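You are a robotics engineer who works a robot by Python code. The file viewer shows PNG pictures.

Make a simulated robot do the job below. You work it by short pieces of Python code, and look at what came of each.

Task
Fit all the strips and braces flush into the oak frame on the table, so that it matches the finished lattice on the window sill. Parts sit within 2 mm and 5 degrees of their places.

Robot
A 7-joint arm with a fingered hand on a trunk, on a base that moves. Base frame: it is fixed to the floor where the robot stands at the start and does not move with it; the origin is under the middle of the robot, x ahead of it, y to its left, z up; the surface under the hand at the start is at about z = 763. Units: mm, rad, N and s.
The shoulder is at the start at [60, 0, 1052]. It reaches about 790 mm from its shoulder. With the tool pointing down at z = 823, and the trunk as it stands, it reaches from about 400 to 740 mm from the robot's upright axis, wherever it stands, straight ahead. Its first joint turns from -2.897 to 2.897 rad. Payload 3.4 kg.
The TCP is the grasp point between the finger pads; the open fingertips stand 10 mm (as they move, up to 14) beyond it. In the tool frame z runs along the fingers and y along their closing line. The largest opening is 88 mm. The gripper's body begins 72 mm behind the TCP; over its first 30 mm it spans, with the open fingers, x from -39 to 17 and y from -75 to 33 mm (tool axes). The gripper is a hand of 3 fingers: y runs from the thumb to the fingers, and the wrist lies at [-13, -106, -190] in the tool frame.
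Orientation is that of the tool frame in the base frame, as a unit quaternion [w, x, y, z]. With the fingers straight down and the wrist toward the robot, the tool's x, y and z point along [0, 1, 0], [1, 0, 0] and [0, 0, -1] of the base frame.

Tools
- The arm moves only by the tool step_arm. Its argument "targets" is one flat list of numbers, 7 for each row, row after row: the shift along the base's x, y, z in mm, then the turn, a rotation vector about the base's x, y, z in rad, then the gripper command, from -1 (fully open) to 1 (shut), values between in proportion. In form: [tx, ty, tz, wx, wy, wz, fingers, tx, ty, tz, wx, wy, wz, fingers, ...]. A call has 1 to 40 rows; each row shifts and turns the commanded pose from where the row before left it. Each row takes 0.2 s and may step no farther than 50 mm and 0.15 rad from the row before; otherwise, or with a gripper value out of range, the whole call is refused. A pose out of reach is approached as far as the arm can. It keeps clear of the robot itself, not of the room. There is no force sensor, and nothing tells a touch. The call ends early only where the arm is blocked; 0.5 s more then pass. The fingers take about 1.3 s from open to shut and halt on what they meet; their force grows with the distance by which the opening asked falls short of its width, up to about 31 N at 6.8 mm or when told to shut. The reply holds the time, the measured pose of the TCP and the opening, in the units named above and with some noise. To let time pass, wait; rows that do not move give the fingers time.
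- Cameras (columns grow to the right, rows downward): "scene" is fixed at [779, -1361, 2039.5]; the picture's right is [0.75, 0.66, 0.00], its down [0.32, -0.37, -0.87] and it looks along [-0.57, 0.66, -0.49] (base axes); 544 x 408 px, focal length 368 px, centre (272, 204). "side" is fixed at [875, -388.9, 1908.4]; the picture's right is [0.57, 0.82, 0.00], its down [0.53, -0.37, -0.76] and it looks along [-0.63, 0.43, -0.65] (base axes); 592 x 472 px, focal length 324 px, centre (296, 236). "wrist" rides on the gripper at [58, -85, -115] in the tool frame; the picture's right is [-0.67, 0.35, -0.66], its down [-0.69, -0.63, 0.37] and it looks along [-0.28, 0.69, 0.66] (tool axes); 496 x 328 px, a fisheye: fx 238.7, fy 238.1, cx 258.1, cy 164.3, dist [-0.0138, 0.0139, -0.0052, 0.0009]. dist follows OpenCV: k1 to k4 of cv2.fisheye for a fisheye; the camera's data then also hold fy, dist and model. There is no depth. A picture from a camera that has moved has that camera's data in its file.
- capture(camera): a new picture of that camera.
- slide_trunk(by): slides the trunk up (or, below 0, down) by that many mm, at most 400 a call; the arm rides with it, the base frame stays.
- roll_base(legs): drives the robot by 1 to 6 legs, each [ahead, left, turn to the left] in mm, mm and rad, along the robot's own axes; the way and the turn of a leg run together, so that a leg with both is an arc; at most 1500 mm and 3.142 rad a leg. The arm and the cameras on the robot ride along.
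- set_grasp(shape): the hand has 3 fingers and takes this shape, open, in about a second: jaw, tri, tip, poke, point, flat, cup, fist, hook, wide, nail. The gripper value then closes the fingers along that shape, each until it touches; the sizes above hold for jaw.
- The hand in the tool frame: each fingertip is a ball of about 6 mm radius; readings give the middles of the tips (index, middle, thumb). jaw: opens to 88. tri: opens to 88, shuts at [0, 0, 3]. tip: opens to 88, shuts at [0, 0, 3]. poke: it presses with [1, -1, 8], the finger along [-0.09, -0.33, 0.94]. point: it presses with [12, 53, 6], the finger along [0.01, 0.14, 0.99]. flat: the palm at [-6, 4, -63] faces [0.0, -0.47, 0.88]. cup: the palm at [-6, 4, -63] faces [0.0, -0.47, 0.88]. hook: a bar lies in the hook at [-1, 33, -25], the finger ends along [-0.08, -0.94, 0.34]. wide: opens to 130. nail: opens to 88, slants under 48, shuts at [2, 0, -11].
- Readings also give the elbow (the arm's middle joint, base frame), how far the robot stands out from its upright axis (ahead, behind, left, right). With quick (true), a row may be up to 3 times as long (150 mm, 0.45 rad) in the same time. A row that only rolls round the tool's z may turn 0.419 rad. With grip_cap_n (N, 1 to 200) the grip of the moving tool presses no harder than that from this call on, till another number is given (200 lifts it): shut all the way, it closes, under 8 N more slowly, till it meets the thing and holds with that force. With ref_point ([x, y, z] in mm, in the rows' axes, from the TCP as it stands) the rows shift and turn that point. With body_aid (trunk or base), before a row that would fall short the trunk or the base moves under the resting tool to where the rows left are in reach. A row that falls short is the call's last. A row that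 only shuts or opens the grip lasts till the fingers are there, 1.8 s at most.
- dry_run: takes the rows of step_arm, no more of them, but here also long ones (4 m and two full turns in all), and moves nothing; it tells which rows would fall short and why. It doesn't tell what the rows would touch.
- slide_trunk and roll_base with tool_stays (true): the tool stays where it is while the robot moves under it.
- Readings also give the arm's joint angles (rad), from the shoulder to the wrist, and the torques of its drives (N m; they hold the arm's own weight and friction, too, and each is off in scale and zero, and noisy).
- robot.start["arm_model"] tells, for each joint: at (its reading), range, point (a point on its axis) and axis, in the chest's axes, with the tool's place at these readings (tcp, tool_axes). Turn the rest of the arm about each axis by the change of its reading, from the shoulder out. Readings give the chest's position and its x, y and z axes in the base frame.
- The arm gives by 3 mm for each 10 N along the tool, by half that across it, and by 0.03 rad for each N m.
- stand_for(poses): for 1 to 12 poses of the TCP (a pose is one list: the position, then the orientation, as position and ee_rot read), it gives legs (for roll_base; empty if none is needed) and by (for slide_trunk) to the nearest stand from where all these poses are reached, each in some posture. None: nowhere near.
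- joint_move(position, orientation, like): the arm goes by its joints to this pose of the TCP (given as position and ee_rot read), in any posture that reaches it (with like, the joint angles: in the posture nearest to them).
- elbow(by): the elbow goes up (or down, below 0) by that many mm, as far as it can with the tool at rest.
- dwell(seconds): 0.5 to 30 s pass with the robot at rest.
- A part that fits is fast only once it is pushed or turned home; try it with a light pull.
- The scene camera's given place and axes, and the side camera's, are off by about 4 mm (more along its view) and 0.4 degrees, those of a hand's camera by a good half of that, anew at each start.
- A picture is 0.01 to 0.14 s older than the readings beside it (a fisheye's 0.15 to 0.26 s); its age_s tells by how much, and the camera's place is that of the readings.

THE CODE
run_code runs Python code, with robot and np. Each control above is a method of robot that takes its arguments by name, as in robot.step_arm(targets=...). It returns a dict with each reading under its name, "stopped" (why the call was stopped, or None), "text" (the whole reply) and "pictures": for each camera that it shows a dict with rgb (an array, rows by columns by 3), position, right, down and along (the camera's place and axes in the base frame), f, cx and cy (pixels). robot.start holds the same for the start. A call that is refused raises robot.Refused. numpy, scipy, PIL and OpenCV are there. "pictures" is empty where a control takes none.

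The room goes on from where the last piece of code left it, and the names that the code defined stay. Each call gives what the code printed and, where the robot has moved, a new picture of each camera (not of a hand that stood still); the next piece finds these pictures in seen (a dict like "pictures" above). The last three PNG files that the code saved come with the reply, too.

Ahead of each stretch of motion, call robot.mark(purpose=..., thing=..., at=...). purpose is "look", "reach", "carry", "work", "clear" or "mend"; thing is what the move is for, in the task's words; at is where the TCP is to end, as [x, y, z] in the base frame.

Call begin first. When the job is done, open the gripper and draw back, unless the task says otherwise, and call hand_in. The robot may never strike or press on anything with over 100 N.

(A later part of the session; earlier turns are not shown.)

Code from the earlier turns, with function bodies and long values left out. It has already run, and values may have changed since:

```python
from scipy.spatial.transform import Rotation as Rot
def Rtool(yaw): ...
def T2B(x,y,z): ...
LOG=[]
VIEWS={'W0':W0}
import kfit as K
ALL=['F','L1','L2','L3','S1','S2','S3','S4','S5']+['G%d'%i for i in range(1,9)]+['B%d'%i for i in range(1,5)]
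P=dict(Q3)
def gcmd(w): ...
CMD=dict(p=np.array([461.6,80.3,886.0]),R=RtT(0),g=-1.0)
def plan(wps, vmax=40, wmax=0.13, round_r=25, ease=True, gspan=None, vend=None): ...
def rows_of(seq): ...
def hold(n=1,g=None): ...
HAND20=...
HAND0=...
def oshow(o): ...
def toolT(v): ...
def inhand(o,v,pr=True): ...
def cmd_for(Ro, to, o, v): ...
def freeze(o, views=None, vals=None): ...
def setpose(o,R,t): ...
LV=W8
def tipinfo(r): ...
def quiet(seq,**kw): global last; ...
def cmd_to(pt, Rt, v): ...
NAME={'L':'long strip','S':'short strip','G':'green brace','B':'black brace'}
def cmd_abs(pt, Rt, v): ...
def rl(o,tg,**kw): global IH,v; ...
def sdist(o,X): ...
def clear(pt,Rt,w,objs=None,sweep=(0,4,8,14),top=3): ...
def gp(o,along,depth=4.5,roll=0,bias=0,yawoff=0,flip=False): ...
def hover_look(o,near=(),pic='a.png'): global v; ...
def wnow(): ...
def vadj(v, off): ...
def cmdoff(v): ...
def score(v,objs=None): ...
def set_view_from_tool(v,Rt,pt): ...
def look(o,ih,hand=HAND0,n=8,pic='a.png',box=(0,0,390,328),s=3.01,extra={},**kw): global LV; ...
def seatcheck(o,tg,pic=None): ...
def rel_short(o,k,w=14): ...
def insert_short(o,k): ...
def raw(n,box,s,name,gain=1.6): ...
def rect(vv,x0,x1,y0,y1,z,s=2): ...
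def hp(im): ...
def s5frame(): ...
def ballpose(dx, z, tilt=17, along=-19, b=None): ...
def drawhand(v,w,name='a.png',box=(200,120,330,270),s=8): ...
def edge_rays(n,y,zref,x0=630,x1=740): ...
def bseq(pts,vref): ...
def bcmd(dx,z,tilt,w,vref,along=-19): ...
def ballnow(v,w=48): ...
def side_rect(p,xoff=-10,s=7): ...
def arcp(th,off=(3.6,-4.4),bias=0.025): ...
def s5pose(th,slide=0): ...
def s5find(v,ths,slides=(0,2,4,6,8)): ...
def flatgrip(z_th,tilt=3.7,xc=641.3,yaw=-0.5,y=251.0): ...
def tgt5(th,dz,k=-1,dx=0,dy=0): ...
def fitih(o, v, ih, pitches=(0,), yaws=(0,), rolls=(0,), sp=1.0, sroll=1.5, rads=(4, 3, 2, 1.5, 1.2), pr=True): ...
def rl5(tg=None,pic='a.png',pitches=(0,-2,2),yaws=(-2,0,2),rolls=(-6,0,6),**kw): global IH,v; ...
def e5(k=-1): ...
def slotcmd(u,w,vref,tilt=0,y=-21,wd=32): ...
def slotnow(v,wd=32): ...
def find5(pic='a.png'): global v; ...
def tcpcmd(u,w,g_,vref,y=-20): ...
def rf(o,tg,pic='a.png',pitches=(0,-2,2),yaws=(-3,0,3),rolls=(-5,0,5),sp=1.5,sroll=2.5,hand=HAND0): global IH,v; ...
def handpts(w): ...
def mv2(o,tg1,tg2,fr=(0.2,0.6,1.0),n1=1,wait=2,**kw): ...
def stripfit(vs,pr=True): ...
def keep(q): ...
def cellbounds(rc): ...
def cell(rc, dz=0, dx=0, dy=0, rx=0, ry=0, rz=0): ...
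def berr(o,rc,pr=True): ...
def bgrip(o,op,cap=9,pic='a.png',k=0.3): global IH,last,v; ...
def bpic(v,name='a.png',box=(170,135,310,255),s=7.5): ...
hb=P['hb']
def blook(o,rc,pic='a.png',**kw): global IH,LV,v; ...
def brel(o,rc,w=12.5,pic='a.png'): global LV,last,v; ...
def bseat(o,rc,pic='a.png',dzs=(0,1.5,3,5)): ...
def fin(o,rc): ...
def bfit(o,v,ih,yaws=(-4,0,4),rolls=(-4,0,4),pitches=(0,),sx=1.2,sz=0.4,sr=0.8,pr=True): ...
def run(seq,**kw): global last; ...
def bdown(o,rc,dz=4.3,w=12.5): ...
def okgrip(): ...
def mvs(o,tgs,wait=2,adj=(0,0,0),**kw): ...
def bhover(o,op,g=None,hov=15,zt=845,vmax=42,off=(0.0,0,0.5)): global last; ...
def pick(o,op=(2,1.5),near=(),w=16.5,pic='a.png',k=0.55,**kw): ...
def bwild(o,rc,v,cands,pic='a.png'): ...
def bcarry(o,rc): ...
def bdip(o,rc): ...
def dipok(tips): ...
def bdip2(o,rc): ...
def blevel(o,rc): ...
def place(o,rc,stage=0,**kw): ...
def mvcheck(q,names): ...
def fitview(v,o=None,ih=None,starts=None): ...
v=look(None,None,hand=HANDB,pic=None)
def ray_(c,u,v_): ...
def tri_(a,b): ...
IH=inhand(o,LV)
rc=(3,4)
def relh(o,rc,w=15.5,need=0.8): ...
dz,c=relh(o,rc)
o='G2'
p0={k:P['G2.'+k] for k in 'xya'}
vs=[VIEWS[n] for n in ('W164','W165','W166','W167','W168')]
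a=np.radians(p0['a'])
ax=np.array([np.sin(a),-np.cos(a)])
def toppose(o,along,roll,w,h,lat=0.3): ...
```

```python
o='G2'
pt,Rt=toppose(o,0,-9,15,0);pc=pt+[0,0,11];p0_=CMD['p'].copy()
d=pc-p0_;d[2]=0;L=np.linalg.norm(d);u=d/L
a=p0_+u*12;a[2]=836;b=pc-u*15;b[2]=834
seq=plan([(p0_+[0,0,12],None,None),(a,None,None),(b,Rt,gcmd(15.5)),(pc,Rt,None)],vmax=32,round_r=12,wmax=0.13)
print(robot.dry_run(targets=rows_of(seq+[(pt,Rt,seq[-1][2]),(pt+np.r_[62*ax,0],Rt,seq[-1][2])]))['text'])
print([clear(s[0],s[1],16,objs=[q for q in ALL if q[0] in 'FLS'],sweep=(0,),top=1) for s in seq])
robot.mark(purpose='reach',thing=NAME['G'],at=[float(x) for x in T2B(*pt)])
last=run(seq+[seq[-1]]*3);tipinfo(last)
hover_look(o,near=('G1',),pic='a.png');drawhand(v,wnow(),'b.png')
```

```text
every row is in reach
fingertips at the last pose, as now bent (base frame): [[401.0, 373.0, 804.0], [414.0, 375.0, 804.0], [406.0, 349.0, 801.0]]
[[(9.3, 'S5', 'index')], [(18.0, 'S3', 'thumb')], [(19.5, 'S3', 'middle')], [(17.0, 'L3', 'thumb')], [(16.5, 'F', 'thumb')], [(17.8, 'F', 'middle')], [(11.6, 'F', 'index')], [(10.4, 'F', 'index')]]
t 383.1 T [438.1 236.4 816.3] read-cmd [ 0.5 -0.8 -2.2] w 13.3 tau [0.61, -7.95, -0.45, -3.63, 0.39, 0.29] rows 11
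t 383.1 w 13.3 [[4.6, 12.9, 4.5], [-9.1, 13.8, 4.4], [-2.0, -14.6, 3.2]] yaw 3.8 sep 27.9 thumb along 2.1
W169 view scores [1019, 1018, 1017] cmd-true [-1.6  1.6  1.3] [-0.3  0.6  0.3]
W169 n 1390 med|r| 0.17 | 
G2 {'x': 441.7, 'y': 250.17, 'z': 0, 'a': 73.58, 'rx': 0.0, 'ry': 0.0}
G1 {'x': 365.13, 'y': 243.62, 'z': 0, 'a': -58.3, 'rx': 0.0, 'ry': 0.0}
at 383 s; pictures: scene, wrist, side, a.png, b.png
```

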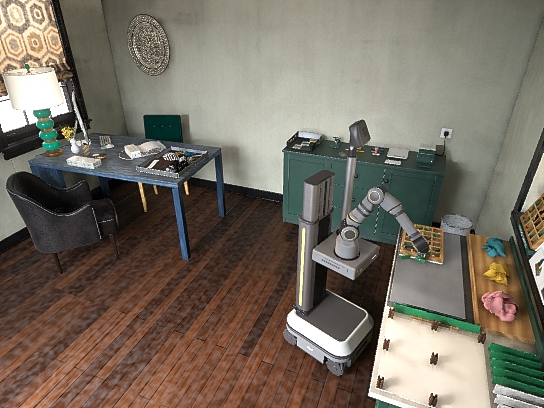

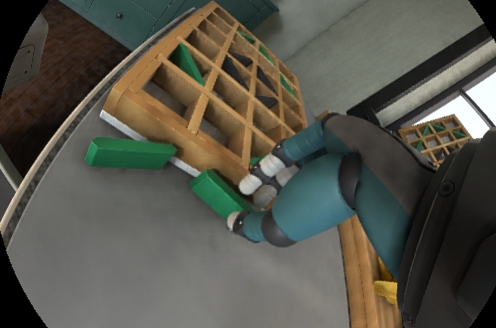

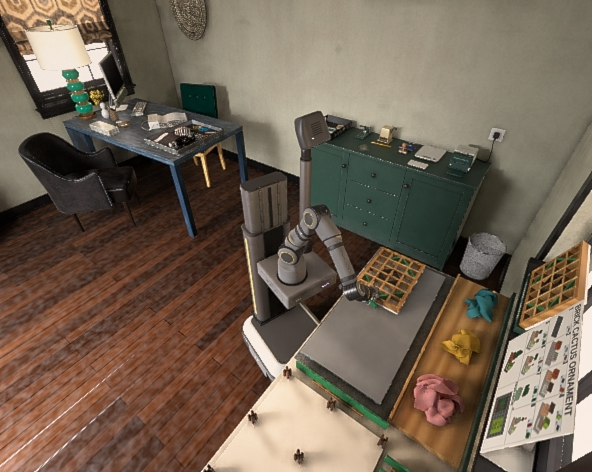

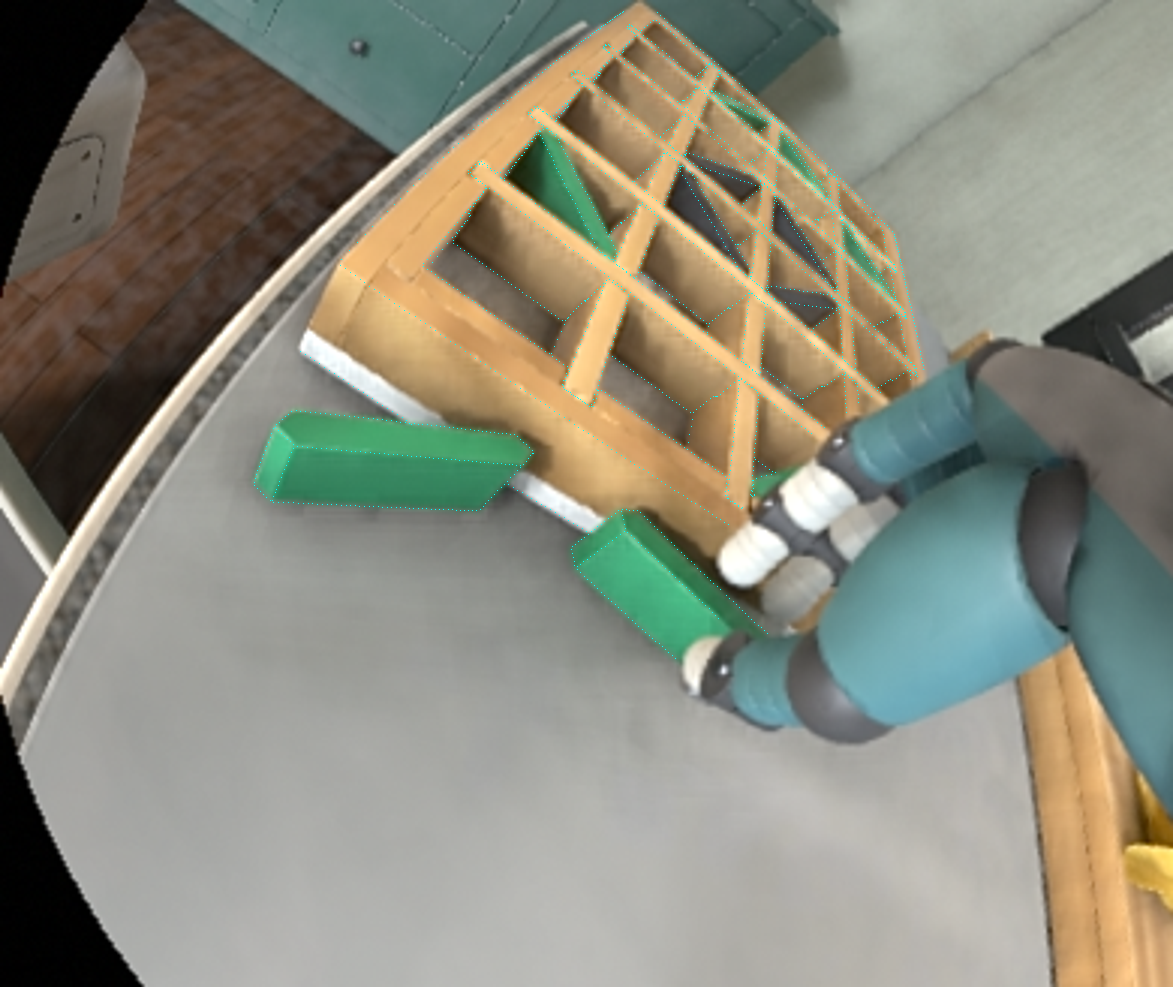

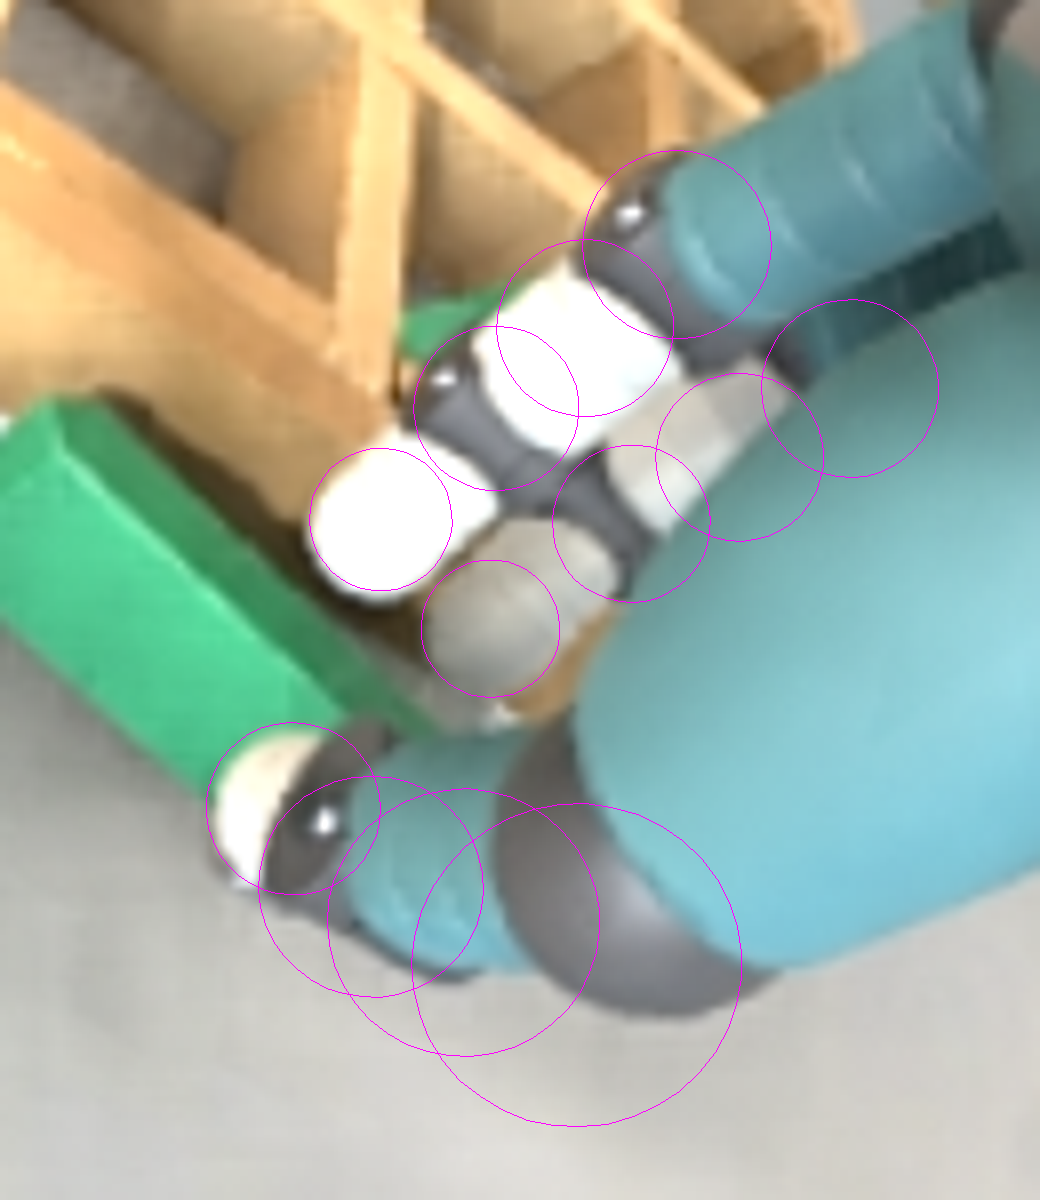

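```python
def ballrel(v,o='G2'):
    Rt,pt=toolT(v);R,t=K.pose(o,P)
    out=[R.T@(pt+Rt@b-t)-[0,0,6.2] for b in (np.array([5.2,13.3,3.4]),np.array([-9,13.9,3.3]))]
    print('balls (lat,along,gap)',np.round(out[0],2),np.round(out[1],2));return out
ballrel(LV)
pt,Rt=toppose(o,0,-9,15.2,-1.3,lat=0.3);pc,Rc=cmd_to(pt,Rt,LV);pc=pt+np.array([.8,.8,.6])*(pc-pt)
p0_=CMD['p'].copy();seq=[(p0_+(pc-p0_)*s,Rt,CMD['g']) for s in (0.4,0.7,0.9,1.0)]
last=run(seq+[seq[-1]]*3)
freeze(o,[q for q in VIEWS.values() if o in q.get('objs',[])])
v=look(None,None,hand=HAND20,pic=None);ballrel(v)
K.fit([v],P,{o+'.'+k:(P[o+'.'+k],s) for k,s in (('x',.7),('y',.7),('a',1.5),('ry',3))},rads=(2.5,1.8,1.2),only=[o],verbose=False);oshow(o);ballrel(v);bpic(v,'a.png')
```

```text
balls (lat,along,gap) [-0.88  3.19  9.6 ] [ -0.31 -11.     9.91]
t 384.8 T [436.7 236.6 807. ] read-cmd [ 0.4 -1.6 -0. ] w 16.6 tau [1.18, -5.47, -0.31, -2.64, -0.23, 0.07] rows 7
W170 view scores [963, 963, 962] cmd-true [-2.1  2.4 -0.1] [-0.5  0.6  0. ]
balls (lat,along,gap) [-1.01  4.29 -0.46] [-0.44 -9.91 -0.14]
G2 {'x': 441.56, 'y': 250.17, 'z': 0, 'a': 73.66, 'rx': 0.0, 'ry': 0.55}
balls (lat,along,gap) [-1.02  4.15 -0.47] [ -0.48 -10.05  -0.14]
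at 385 s; pictures: scene, wrist, side, a.png
```

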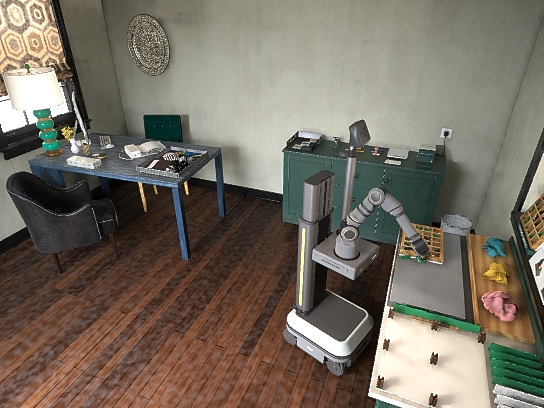

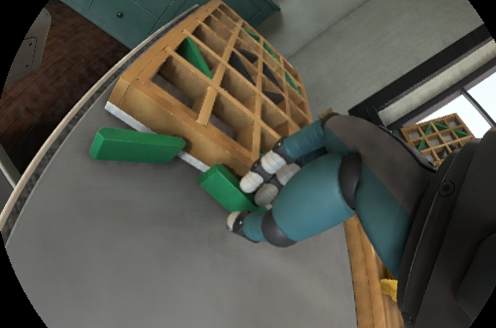

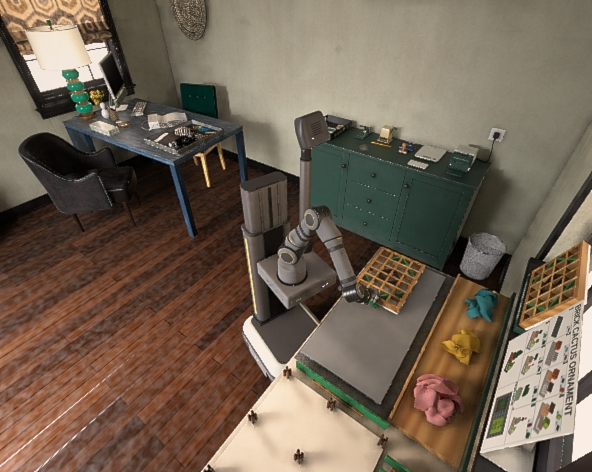

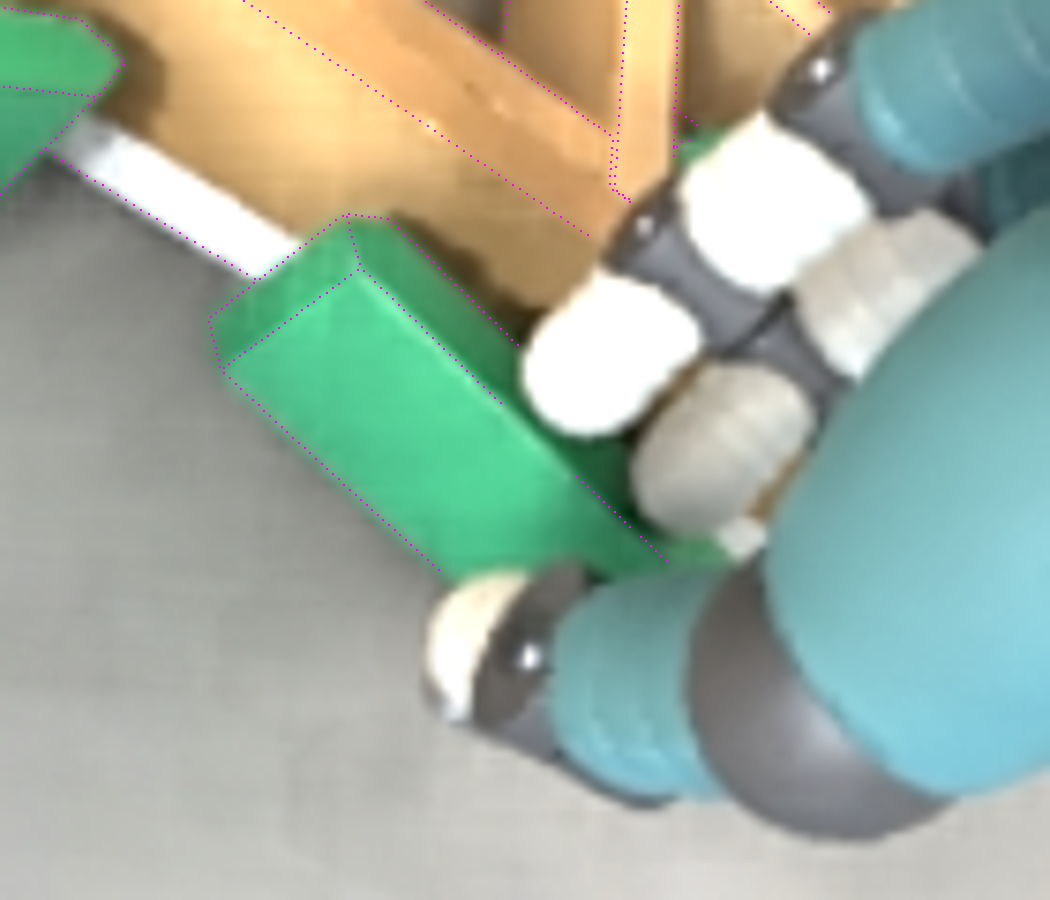

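```python
a=np.radians(P['G2.a']);ax=np.array([np.sin(a),-np.cos(a),0]);G2s={k:P['G2.'+k] for k in 'xya'};pD=CMD['p'].copy();Rt0,pt0=toolT(LV)
robot.mark(purpose='work',thing=NAME['G'],at=[float(x) for x in T2B(*(pD+62*ax))])
seq=[(pD+ax*s+[0,0,-0.3],CMD['R'],CMD['g']) for s in (2.5,8,15,20)]
last=run(seq+[seq[-1]]*3)
def draglook(pic='a.png'):
    global v
    freeze(o,[q for q in VIEWS.values() if o in q.get('objs',[])])
    ALL.remove(o);v=look(None,None,hand=HAND20,pic=None);ALL.append(o);v['objs'].append(o)
    Rt,pt=toolT(v);res=[]
    for back in (0,2,5,10):
      for ry in (0,-5,5):
        d=pt-pt0-ax*back;P.update({'G2.x':G2s['x']+d[0],'G2.y':G2s['y']+d[1],'G2.a':G2s['a'],'G2.ry':ry,'G2.rx':0,'G2.z':0})
        f={o+'.'+k:(P[o+'.'+k],s) for k,s in (('x',1.5),('y',1.5),('a',3),('ry',4))}
        K.fit([v],P,f,rads=(4,3,2.2,1.6,1.2),only=[o],verbose=False);S=K.measure(v,K.samples(v,P,[o],step=1.0),1.5)
        res.append((sum((s['w']*np.exp(-.5*(s['off']/.35)**2)).sum()-0.3*len(s['w']) for s in S),{k:P[k] for k in f}))
    res.sort(key=lambda x:-x[0]);P.update(res[0][1]);print([round(x[0]) for x in res]);oshow(o);ballrel(v);bpic(v,pic)
draglook()
```

```text
t 386.5 T [457.1 231.4 806.5] read-cmd [ 1.6 -1.2 -0.2] w 15.9 tau [0.74, -6.27, 0.0, -2.03, -0.18, -0.18] rows 7
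W171 view scores [1058, 1054, 1053] cmd-true [-1.7  3.3 -0.8] [-0.5  0.6  0.1]
[89, 88, 88, 58, 57, 57, 57, 57, 56, 56, 56, 56]
G2 {'x': 450.48, 'y': 247.06, 'z': 0, 'a': 73.19, 'rx': 0, 'ry': 0.74}
balls (lat,along,gap) [-1.48 -6.29 -0.05] [ -0.83 -20.48   0.27]
at 387 s; pictures: scene, wrist, side, a.png
```

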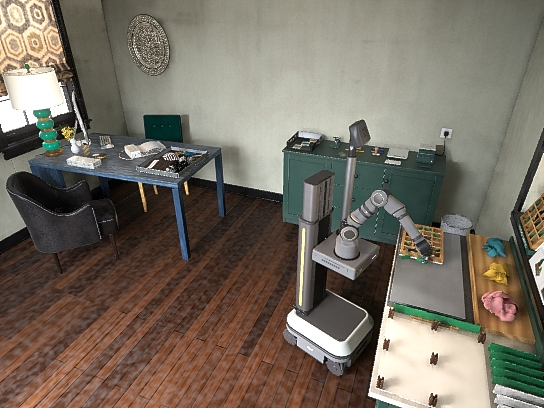

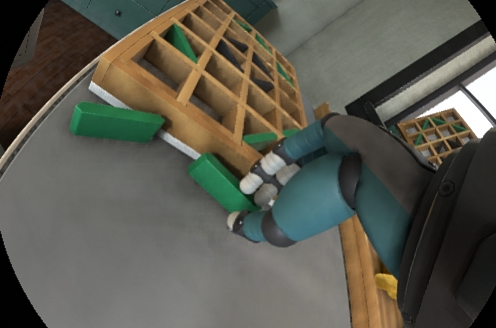

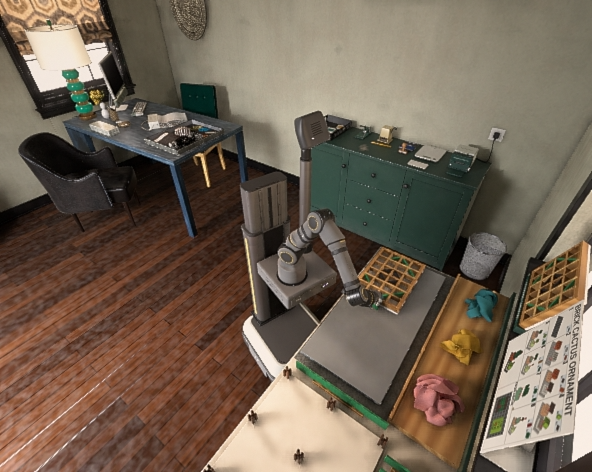

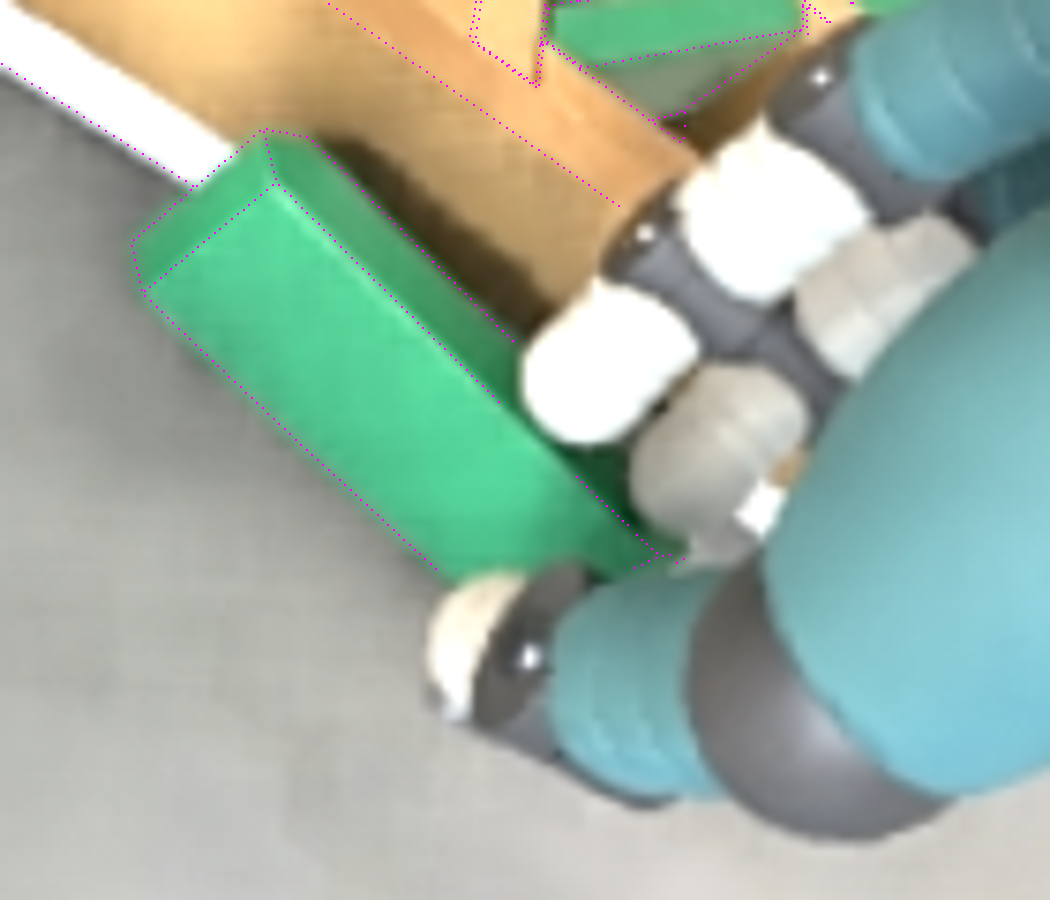

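```python
P['G2.ry']=0.
def pinch(o,along,roll,hf,gf,gt,r=6.2):
    # finger balls hf above the top, gf from the far face; thumb gt from the near face
    R,t=K.pose(o,P);Rt=gp(o,along,0,roll)[1];Rl=R.T@Rt
    lat=P['tb']/2+np.sqrt((r+gf)**2-max(hf,0)**2)
    from scipy.optimize import brentq
    def f(w):
        s=w/2+6;p=np.array([lat,along,hf])-Rl@[0,s,3.2];return p,p+Rl@[0,-s,2.0]
    w=brentq(lambda w:f(w)[1][0]+P['tb']/2+6.6+gt,0,40);p,th=f(w);p[1]=along
    return t+R@p,Rt,w,th[2]
for along in (-11.5,-14):
  for roll in (-12,-16,-20,-24):
    out=[]
    for hf in (0,-1.5):
        pt,Rt,w,thz=pinch(o,along,roll,hf,0,0);c=clear(pt,Rt,w,objs=['F'],sweep=(0,))[0];out.append((hf,round(w,1),round(thz,1),c[0],c[2]))
    print(along,roll,out)
print({k:round(P[k],2) for k in P if '.' not in k or k.startswith('F.')})
```

```text
-11.5 -12 [(0, 8.6, np.float64(-3.1), 0.9, 'index'), (-1.5, 8.6, np.float64(-4.6), 0.4, 'index')]
-11.5 -16 [(0, 8.9, np.float64(-4.6), 1.7, 'index'), (-1.5, 8.9, np.float64(-6.1), 1.3, 'index')]
-11.5 -20 [(0, 9.2, np.float64(-6.1), 2.5, 'index'), (-1.5, 9.2, np.float64(-7.6), 2.0, 'index')]
-11.5 -24 [(0, 9.8, np.float64(-7.8), 3.2, 'index'), (-1.5, 9.8, np.float64(-9.3), 2.8, 'index')]
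-14 -12 [(0, 8.6, np.float64(-3.1), 1.6, 'index'), (-1.5, 8.6, np.float64(-4.6), 1.0, 'index')]
-14 -16 [(0, 8.9, np.float64(-4.6), 2.4, 'index'), (-1.5, 8.9, np.float64(-6.1), 1.9, 'index')]
-14 -20 [(0, 9.2, np.float64(-6.1), 3.2, 'index'), (-1.5, 9.2, np.float64(-7.6), 2.8, 'index')]
-14 -24 [(0, 9.8, np.float64(-7.8), 3.9, 'index'), (-1.5, 9.8, np.float64(-9.3), 3.5, 'index')]
{'t': 7.93, 'h': 21.5, 'p': 49.91, 'LL': 304.3, 'wn': 8.92, 'dn': 11.03, 'LS': 204.57, 'LSb': 190.66, 'wns': 8.84, 'ds': 10.38, 'LB': 57.81, 'tb': 7.57, 'hb': 21.78, 'cb': 3.86, 'fa': 192.13, 'fb': 291.66, 'fw': 14.77, 'pd': 6.93, 'pw': 8.95, 'hf': 21.9, 'ho': 29.06, 'dp': 11.05, 'z0': 799.89, 'F.x': 439.57, 'F.y': 426.19, 'F.a': 0.91, 'F.z': 8.15, 'F.rx': 0.0, 'F.ry': 0.0, 'df': 0.0, 'k1': 0.0, 'dcx': 0.0, 'dcy': 0.0, 'bias': -0.1}
at 387 s; pictures: none, as the robot has not moved
```

```python
def pinch2(o,along,roll,hf,lat):
    R,t=K.pose(o,P);Rt=gp(o,along,0,roll)[1];Rl=R.T@Rt
    p=np.array([lat,along,hf])-Rl@[0,13.5,3.3];p[1]=along;return t+R@p,Rt
pt,Rt=pinch2(o,-13,-18,5.5,11.0);off=np.array([-1.5,2.3,0.3])
pc=pt+off;p0_=CMD['p'].copy();R0_=CMD['R'];w_=Rot.from_matrix(Rt@R0_.T).as_rotvec()
pm,Rm=pinch2(o,-12,-12,10.5,2.5);pm2,Rm2=pinch2(o,-13,-16,9,8.5)
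seq=[(p0_+[0,0,3],R0_,CMD['g']),(pm+off,Rm,CMD['g']),(pm2+off,Rm2,CMD['g']),(pc,Rt,CMD['g'])]
print([clear(s[0]-off,s[1],15.2,objs=['F','G2'],sweep=(0,)) for s in seq]);print(clear(*pinch2(o,-13,-18,-1,11.0),15.2,objs=['F','G2'],sweep=(0,)))
print(robot.dry_run(targets=rows_of(seq+[(pc-[0,0,7],Rt,CMD['g'])]))['text'])
robot.mark(purpose='reach',thing=NAME['G'],at=[float(x) for x in T2B(*(pt-[0,0,6.5]))])
last=run(seq+[seq[-1]]*3)
freeze(o,[q for q in VIEWS.values() if o in q.get('objs',[])])
v=look(None,None,hand=HAND20,pic=None)
K.fit([v],P,{o+'.'+k:(P[o+'.'+k],s) for k,s in (('x',1),('y',1),('a',1.5))},rads=(2.5,1.8,1.2),only=[o],verbose=False);oshow(o);ballrel(v);bpic(v,'a.png');drawhand(v,15.2,'b.png')
print(clear(toolT(v)[1],toolT(v)[0],15.2,objs=['F','G2'],sweep=(0,)))
```

```text
[[(2.1, 'G2', 'middle'), (12.6, 'F', 'index')], [(4.5, 'G2', 'middle'), (11.9, 'F', 'index')], [(4.2, 'G2', 'middle'), (6.7, 'F', 'index')], [(3.2, 'G2', 'middle'), (3.4, 'F', 'index')]]
[(1.2, 'G2', 'index'), (1.3, 'F', 'index')]
every row is in reach
fingertips at the last pose, as now bent (base frame): [[359.0, 385.0, 797.0], [373.0, 386.0, 798.0], [364.0, 359.0, 789.0]]
t 389.2 T [460.3 240.4 803. ] read-cmd [-0.3 -2.4 -1.9] w 14.8 tau [0.93, -9.18, -0.64, -3.52, 0.42, 0.43] rows 7
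W172 view scores [954, 497, 495] cmd-true [-1.3  3.2  2.1] [0.  0.3 0.1]
G2 {'x': 450.71, 'y': 247.16, 'z': 0, 'a': 73.04, 'rx': 0, 'ry': 0.0}
balls (lat,along,gap) [ 9.78 -7.7  -2.66] [ 10.32 -21.9   -2.3 ]
[(1.3, 'G2', 'middle'), (3.6, 'F', 'index')]
at 389 s; pictures: scene, wrist, side, a.png, b.png
```

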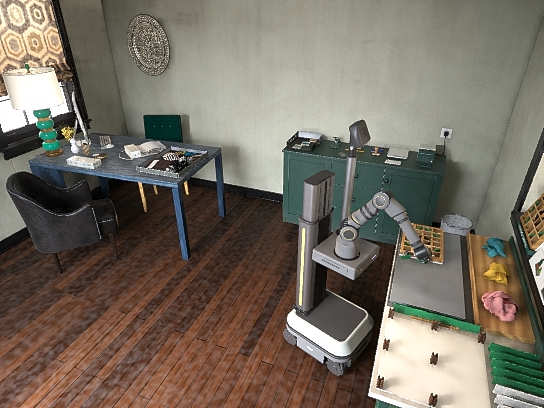

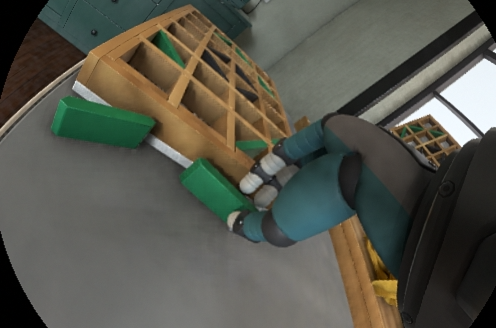

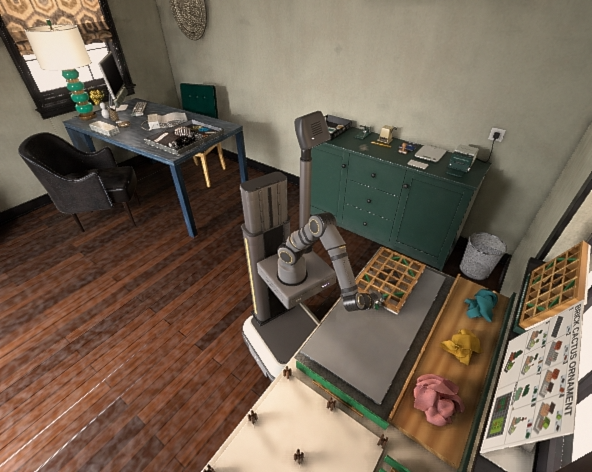

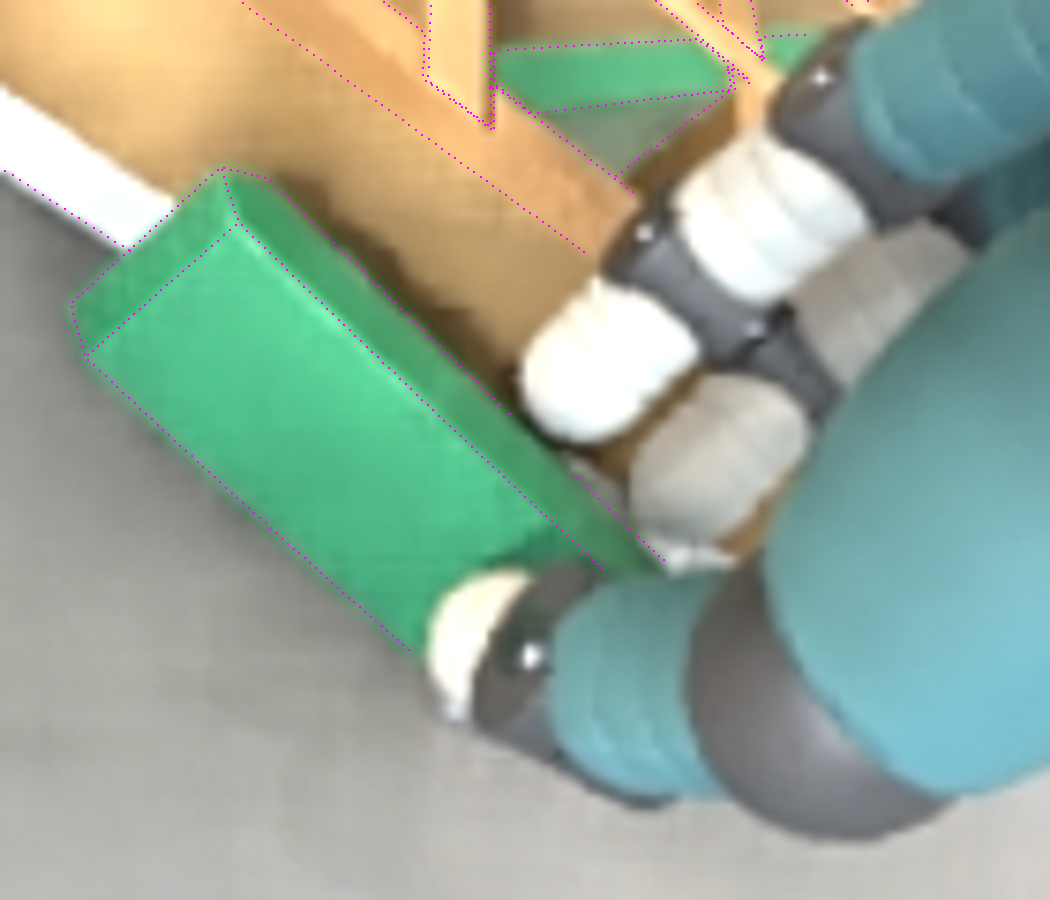

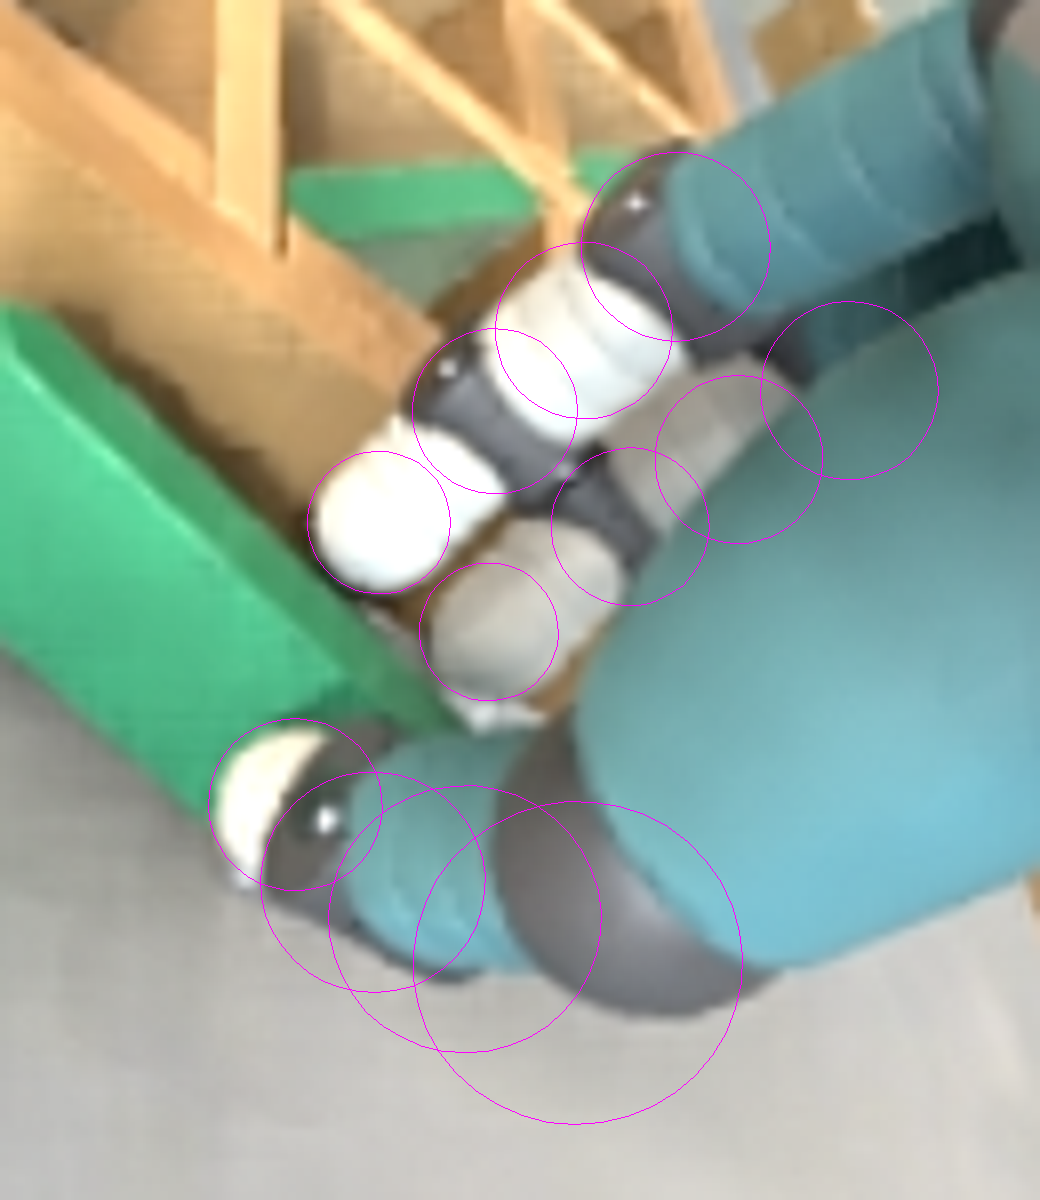

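```python
R,t=K.pose(o,P);p0_=CMD['p'].copy();d=R@np.array([0.8,0,-5.7])
last=run([(p0_+d*np.array([1,1,.5]),CMD['R'],CMD['g']),(p0_+d,CMD['R'],CMD['g'])]+[(p0_+d,CMD['R'],CMD['g'])]*2)
freeze(o,[q for q in VIEWS.values() if o in q.get('objs',[])])
v=look(None,None,hand=HAND20,pic=None)
K.fit([v],P,{o+'.'+k:(P[o+'.'+k],s) for k,s in (('x',1),('y',1),('a',1.5),('ry',3))},rads=(2.5,1.8,1.2),only=[o],verbose=False);oshow(o);ballrel(v);bpic(v,'a.png')
print(clear(toolT(v)[1],toolT(v)[0],15.5,objs=['F','G2'],sweep=(0,)))
```

```text
t 390.1 T [461.1 241.8 797.8] read-cmd [ 0.2 -1.9 -1.4] w 14.9 tau [0.56, -7.77, 0.22, -3.3, 0.4, 0.57] rows 4
W173 view scores [996, 995, 995] cmd-true [-0.3  3.   1.7] [0.  0.3 0.2]
G2 {'x': 450.83, 'y': 247.29, 'z': 0, 'a': 73.09, 'rx': 0, 'ry': 0.53}
balls (lat,along,gap) [10.29 -6.6  -7.86] [ 10.82 -20.8   -7.5 ]
[(0.8, 'G2', 'index'), (0.9, 'F', 'index')]
at 390 s; pictures: scene, wrist, side, a.png
```

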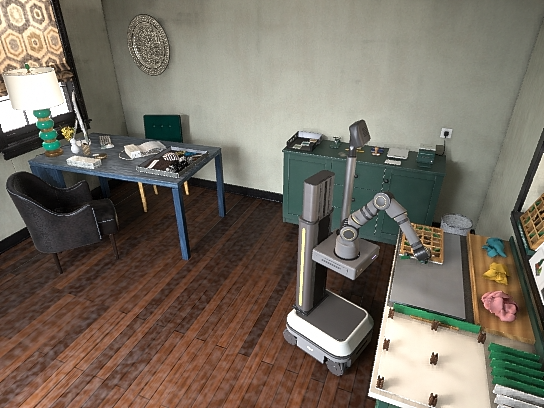

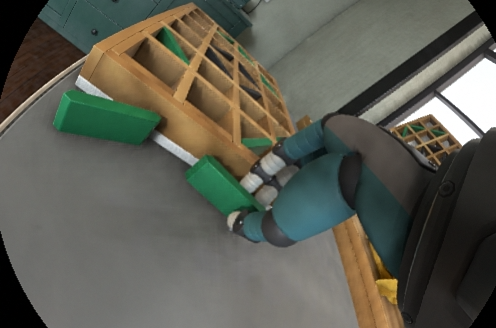

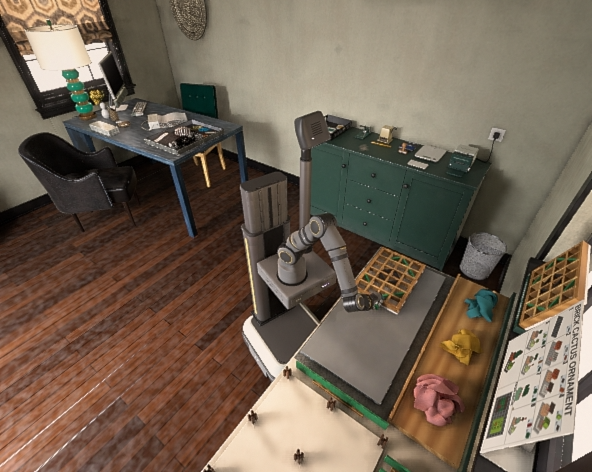

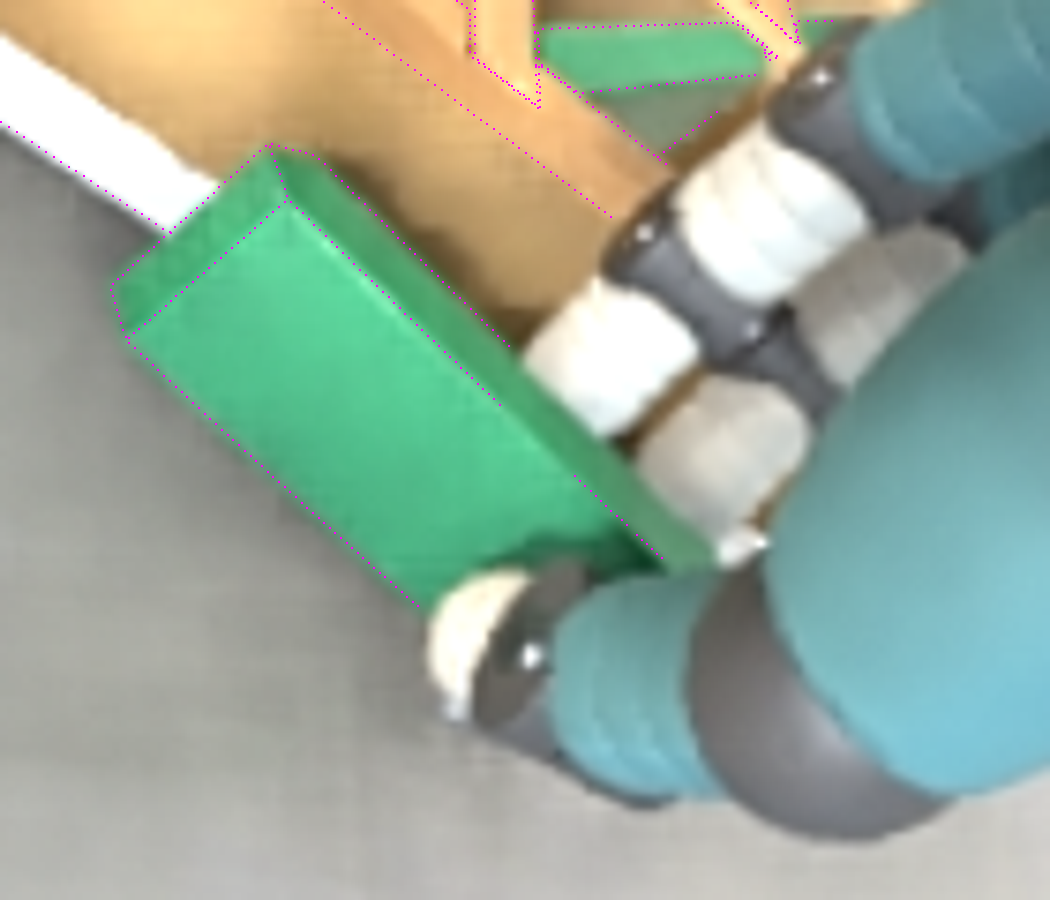

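```python
r=quiet(hold(3,1.0),grip_cap_n=7.5)
freeze(o,[q for q in VIEWS.values() if o in q.get('objs',[])])
R0,t0=K.pose(o,P)
ALL.remove(o);v=look(None,None,hand=HAND0,pic=None);ALL.append(o);v['objs'].append(o)
Rt,pt=toolT(v);IH=(Rt.T@R0,Rt.T@(t0+R0@[-2.7,0,.5]-pt));inhand(o,v)
bfit(o,v,IH,rolls=(0,-5,-10,-15),sz=0.5);IH=inhand(o,v);oshow(o);bpic(v,'a.png');print(cmdoff(v))
```

```text
t 391.7 w 3.4 [[5.1, 7.1, 3.2], [-10.0, 7.8, 3.1], [-0.2, -9.8, 3.0]] yaw 2.7 sep 17.1 thumb along 3.0
W174 view scores [924, 924, 405] cmd-true [-0.3  2.8  2.1] [0.1 0.3 0.1]
G2 in hand: pos [ 3.94 11.75  1.95] rot [ 0.32 18.5  -0.06]
scores [(76, 73.4, -10.4, 0.3), (75, 73.5, -10.6, 0.4), (74, 73.7, -10.7, 0.5), (74, 73.1, -10.4, 0.4), (73, 73.8, -10.9, 0.5)]
G2 in hand: pos [ 2.67 10.98  2.71] rot [ 1.62  7.53 -0.  ]
G2 {'x': 451.14, 'y': 245.69, 'z': 0.33, 'a': 73.38, 'rx': 1.25, 'ry': -10.44}
(array([-0.348,  2.769,  2.075]), array([0.124, 0.298, 0.092]))
at 392 s; pictures: scene, wrist, side, a.png
```

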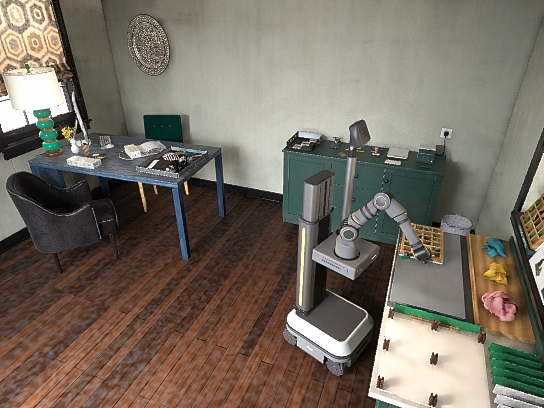

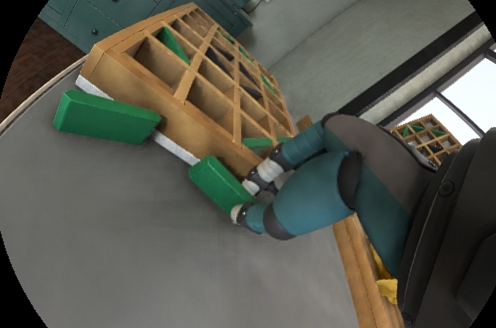

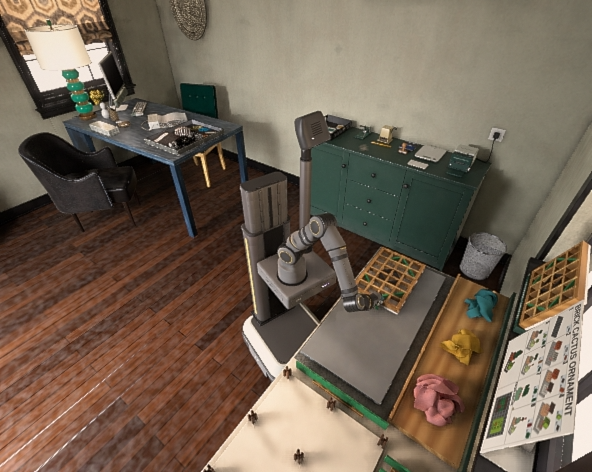

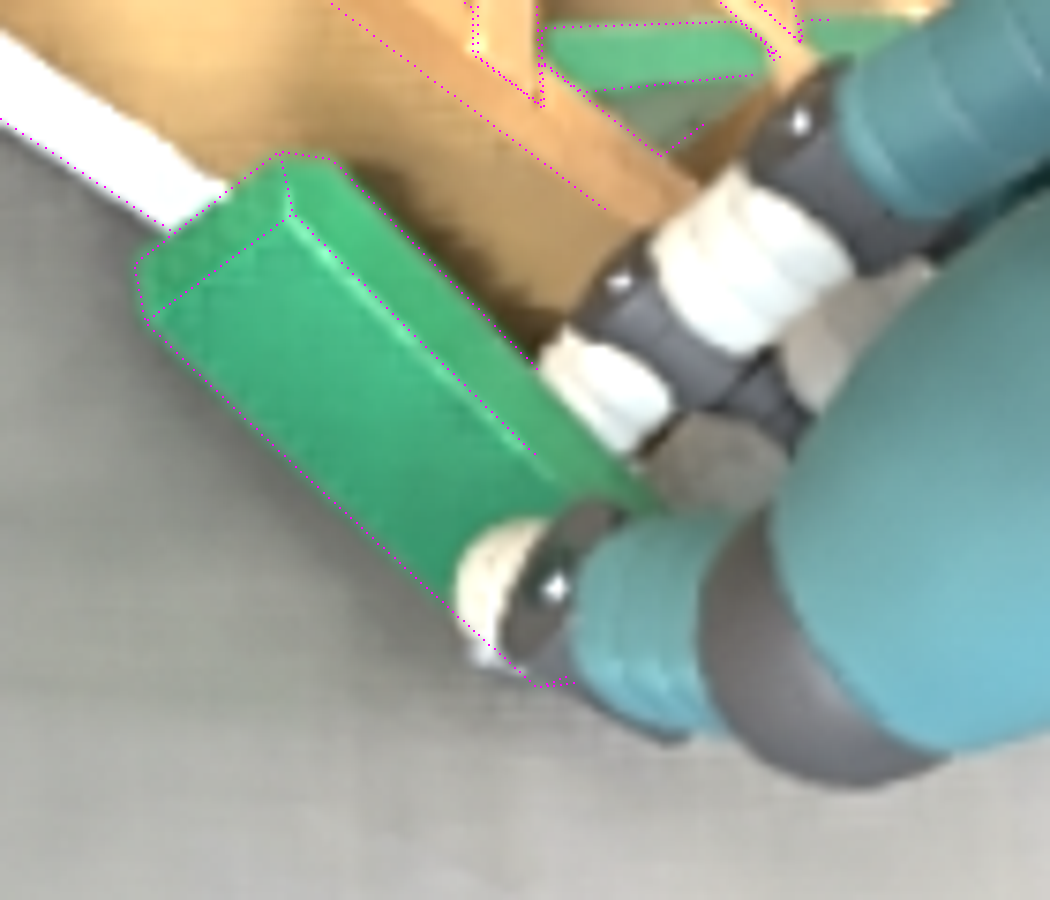

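```python
def losscan(o,v,ss=(-2,-1,0,1,2,3,4,5,6)):
    Rc,c=K.cam(v,P);R0,t0=K.pose(o,P);u=(c-t0)/np.linalg.norm(c-t0);out={}
    for s in ss:
        setpose(o,R0,t0+u*s);f={o+'.'+k:(P[o+'.'+k],sg) for k,sg in (('x',1),('y',1),('z',0.03),('a',3),('rx',3),('ry',3))}
        K.fit([v],P,f,rads=(2.2,1.6,1.2),only=[o],verbose=False);S=K.measure(v,K.samples(v,P,[o],step=1.0),1.5)
        sc=sum((q['w']*np.exp(-.5*(q['off']/.35)**2)).sum()-0.3*len(q['w']) for q in S)
        ih=inhand(o,v,False);B=Rtool(0);p=B@ih[1];e=np.degrees(Rot.from_matrix(B@ih[0]).as_rotvec())
        print(s,round(sc,1),'z',round(P[o+'.z'],1),'in hand',np.round(p,1),np.round(e,1),'lat at balls %.1f'%(p[0]-np.radians(e[1])*(p[2]+2.7)));out[s]=K.pose(o,P)
    setpose(o,R0,t0);return out
sc_=losscan(o,v)
```

```text
-2 81.2 z -0.7 in hand [ 3.7 10.7  1.3] [3.2 7.8 1.2] lat at balls 3.2
-1 79.4 z -0.2 in hand [ 3.2 10.8  2. ] [2.7 7.6 0.9] lat at balls 2.6
0 77.6 z 0.3 in hand [ 2.6 10.9  2.7] [2.6 7.3 0.8] lat at balls 1.9
1 73.4 z 0.8 in hand [ 2.1 11.1  3.4] [2.5 7.  0.7] lat at balls 1.3
2 68.3 z 1.4 in hand [ 1.5 11.2  4.2] [2.4 6.7 0.7] lat at balls 0.7
3 62.0 z 1.9 in hand [ 1.  11.3  4.9] [1.9 6.4 0.3] lat at balls 0.1
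4 56.8 z 2.4 in hand [ 0.4 11.3  5.6] [2.1 6.1 0.2] lat at balls -0.5
5 50.2 z 2.9 in hand [-0.1 11.4  6.3] [2.2 5.8 0.4] lat at balls -1.1
6 46.3 z 3.4 in hand [-0.6 11.6  7. ] [1.4 5.6 0. ] lat at balls -1.6
at 392 s; pictures: none, as the robot has not moved
```

```python
rc=(2,5);setpose(o,*sc_[0]);IH=inhand(o,v)
dz,c=relh(o,rc);print(dz,c)
def carry_low(o,rc,zt=841,out=(0,-2.5,0),vmax=30):
    pc,Rc=cmd_for(*cell(rc,hb+7,dy=2.3,rx=6),o,LV);p0=CMD['p'].copy();d=pc-p0;d[2]=0;L=np.linalg.norm(d);u=d/L
    up_=p0+out;up_[2]=zt-7;a=up_+u*8;a[2]=zt;b=pc-u*min(18,L/3);b[2]=zt
    seq=plan([(p0+np.array(out)+[0,0,12],None,None),(up_,None,None),(a,None,None),(b,Rc,None),(pc,Rc,None)],vmax=vmax,round_r=9,wmax=0.13)
    # lowest gap between the held brace and the frame on the way
    Rt0,pt0=toolT(LV);c0=LV['cmd'];gaps=[]
    V=np.array([[sx*P['tb']/2,sy*(P['LB']/2-P['cb']),-P['hb']] for sx in(-1,1) for sy in(-1,0,1)]+[[0,s*P['LB']/2,-P['hb']] for s in(-1,1)])
    for p,R,_ in seq:
        Rt=R@c0['R'].T@Rt0;pt=pt0+p-c0['p'];X=(V@IH[0].T+IH[1])@Rt.T+pt;gaps.append(round(float(min(sdist(q,X).min() for q in ALL if q[0] in 'FLS')),1))
    print('gaps',gaps)
    t=robot.dry_run(targets=rows_of(seq+[(pc-[0,0,hb],Rc,seq[-1][2])]))['text']
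    assert t.startswith('every'),t
    assert min(gaps)>2.5
    robot.mark(purpose='carry',thing=NAME[o[0]],at=[float(x) for x in T2B(pc[0],pc[1],pc[2]-20)])
    r=run(seq+[seq[-1]]*3,grip_cap_n=9);tipinfo(r)
    return blook(o,rc,pic='c.png')
d,e,tips=carry_low(o,rc)
```

```text
G2 in hand: pos [ 2.62 10.94  2.73] rot [2.63 7.28 0.78]
13.8 [(1.1, 'F', 'thumb'), (4.0, 'L1', 'middle'), (12.0, 'L3', 'thumb')]
gaps [7.0, 7.9, 13.9, 13.1, 11.6, 10.7, 9.9, 6.2, 4.5]
t 394.2 T [421.5 292.9 832.5] read-cmd [-0.7 -1.6 -2.5] w 3.9 tau [0.86, -4.92, 0.63, -4.22, 0.35, 0.32] rows 12
t 394.2 w 3.9 [[6.2, 7.0, 3.0], [-9.0, 8.6, 2.8], [-0.2, -9.8, 3.0]] yaw 6.0 sep 17.4 thumb along 3.0
W175 view scores [1588, 1587, 1587] cmd-true [-0.8  2.   2.3] [-0.2  0.6  0.2]
G2 in hand: pos [ 2.07 11.26  2.38] rot [2.6  5.95 2.4 ]
G2 (2, 5) top [ 0.39  0.58 28.05] rot [ 5.85 -1.98  1.44] bottom tips + [0.34 2.65 9.33] - [1.89 2.97 3.47]
at 394 s; pictures: scene, wrist, side, c.png
```

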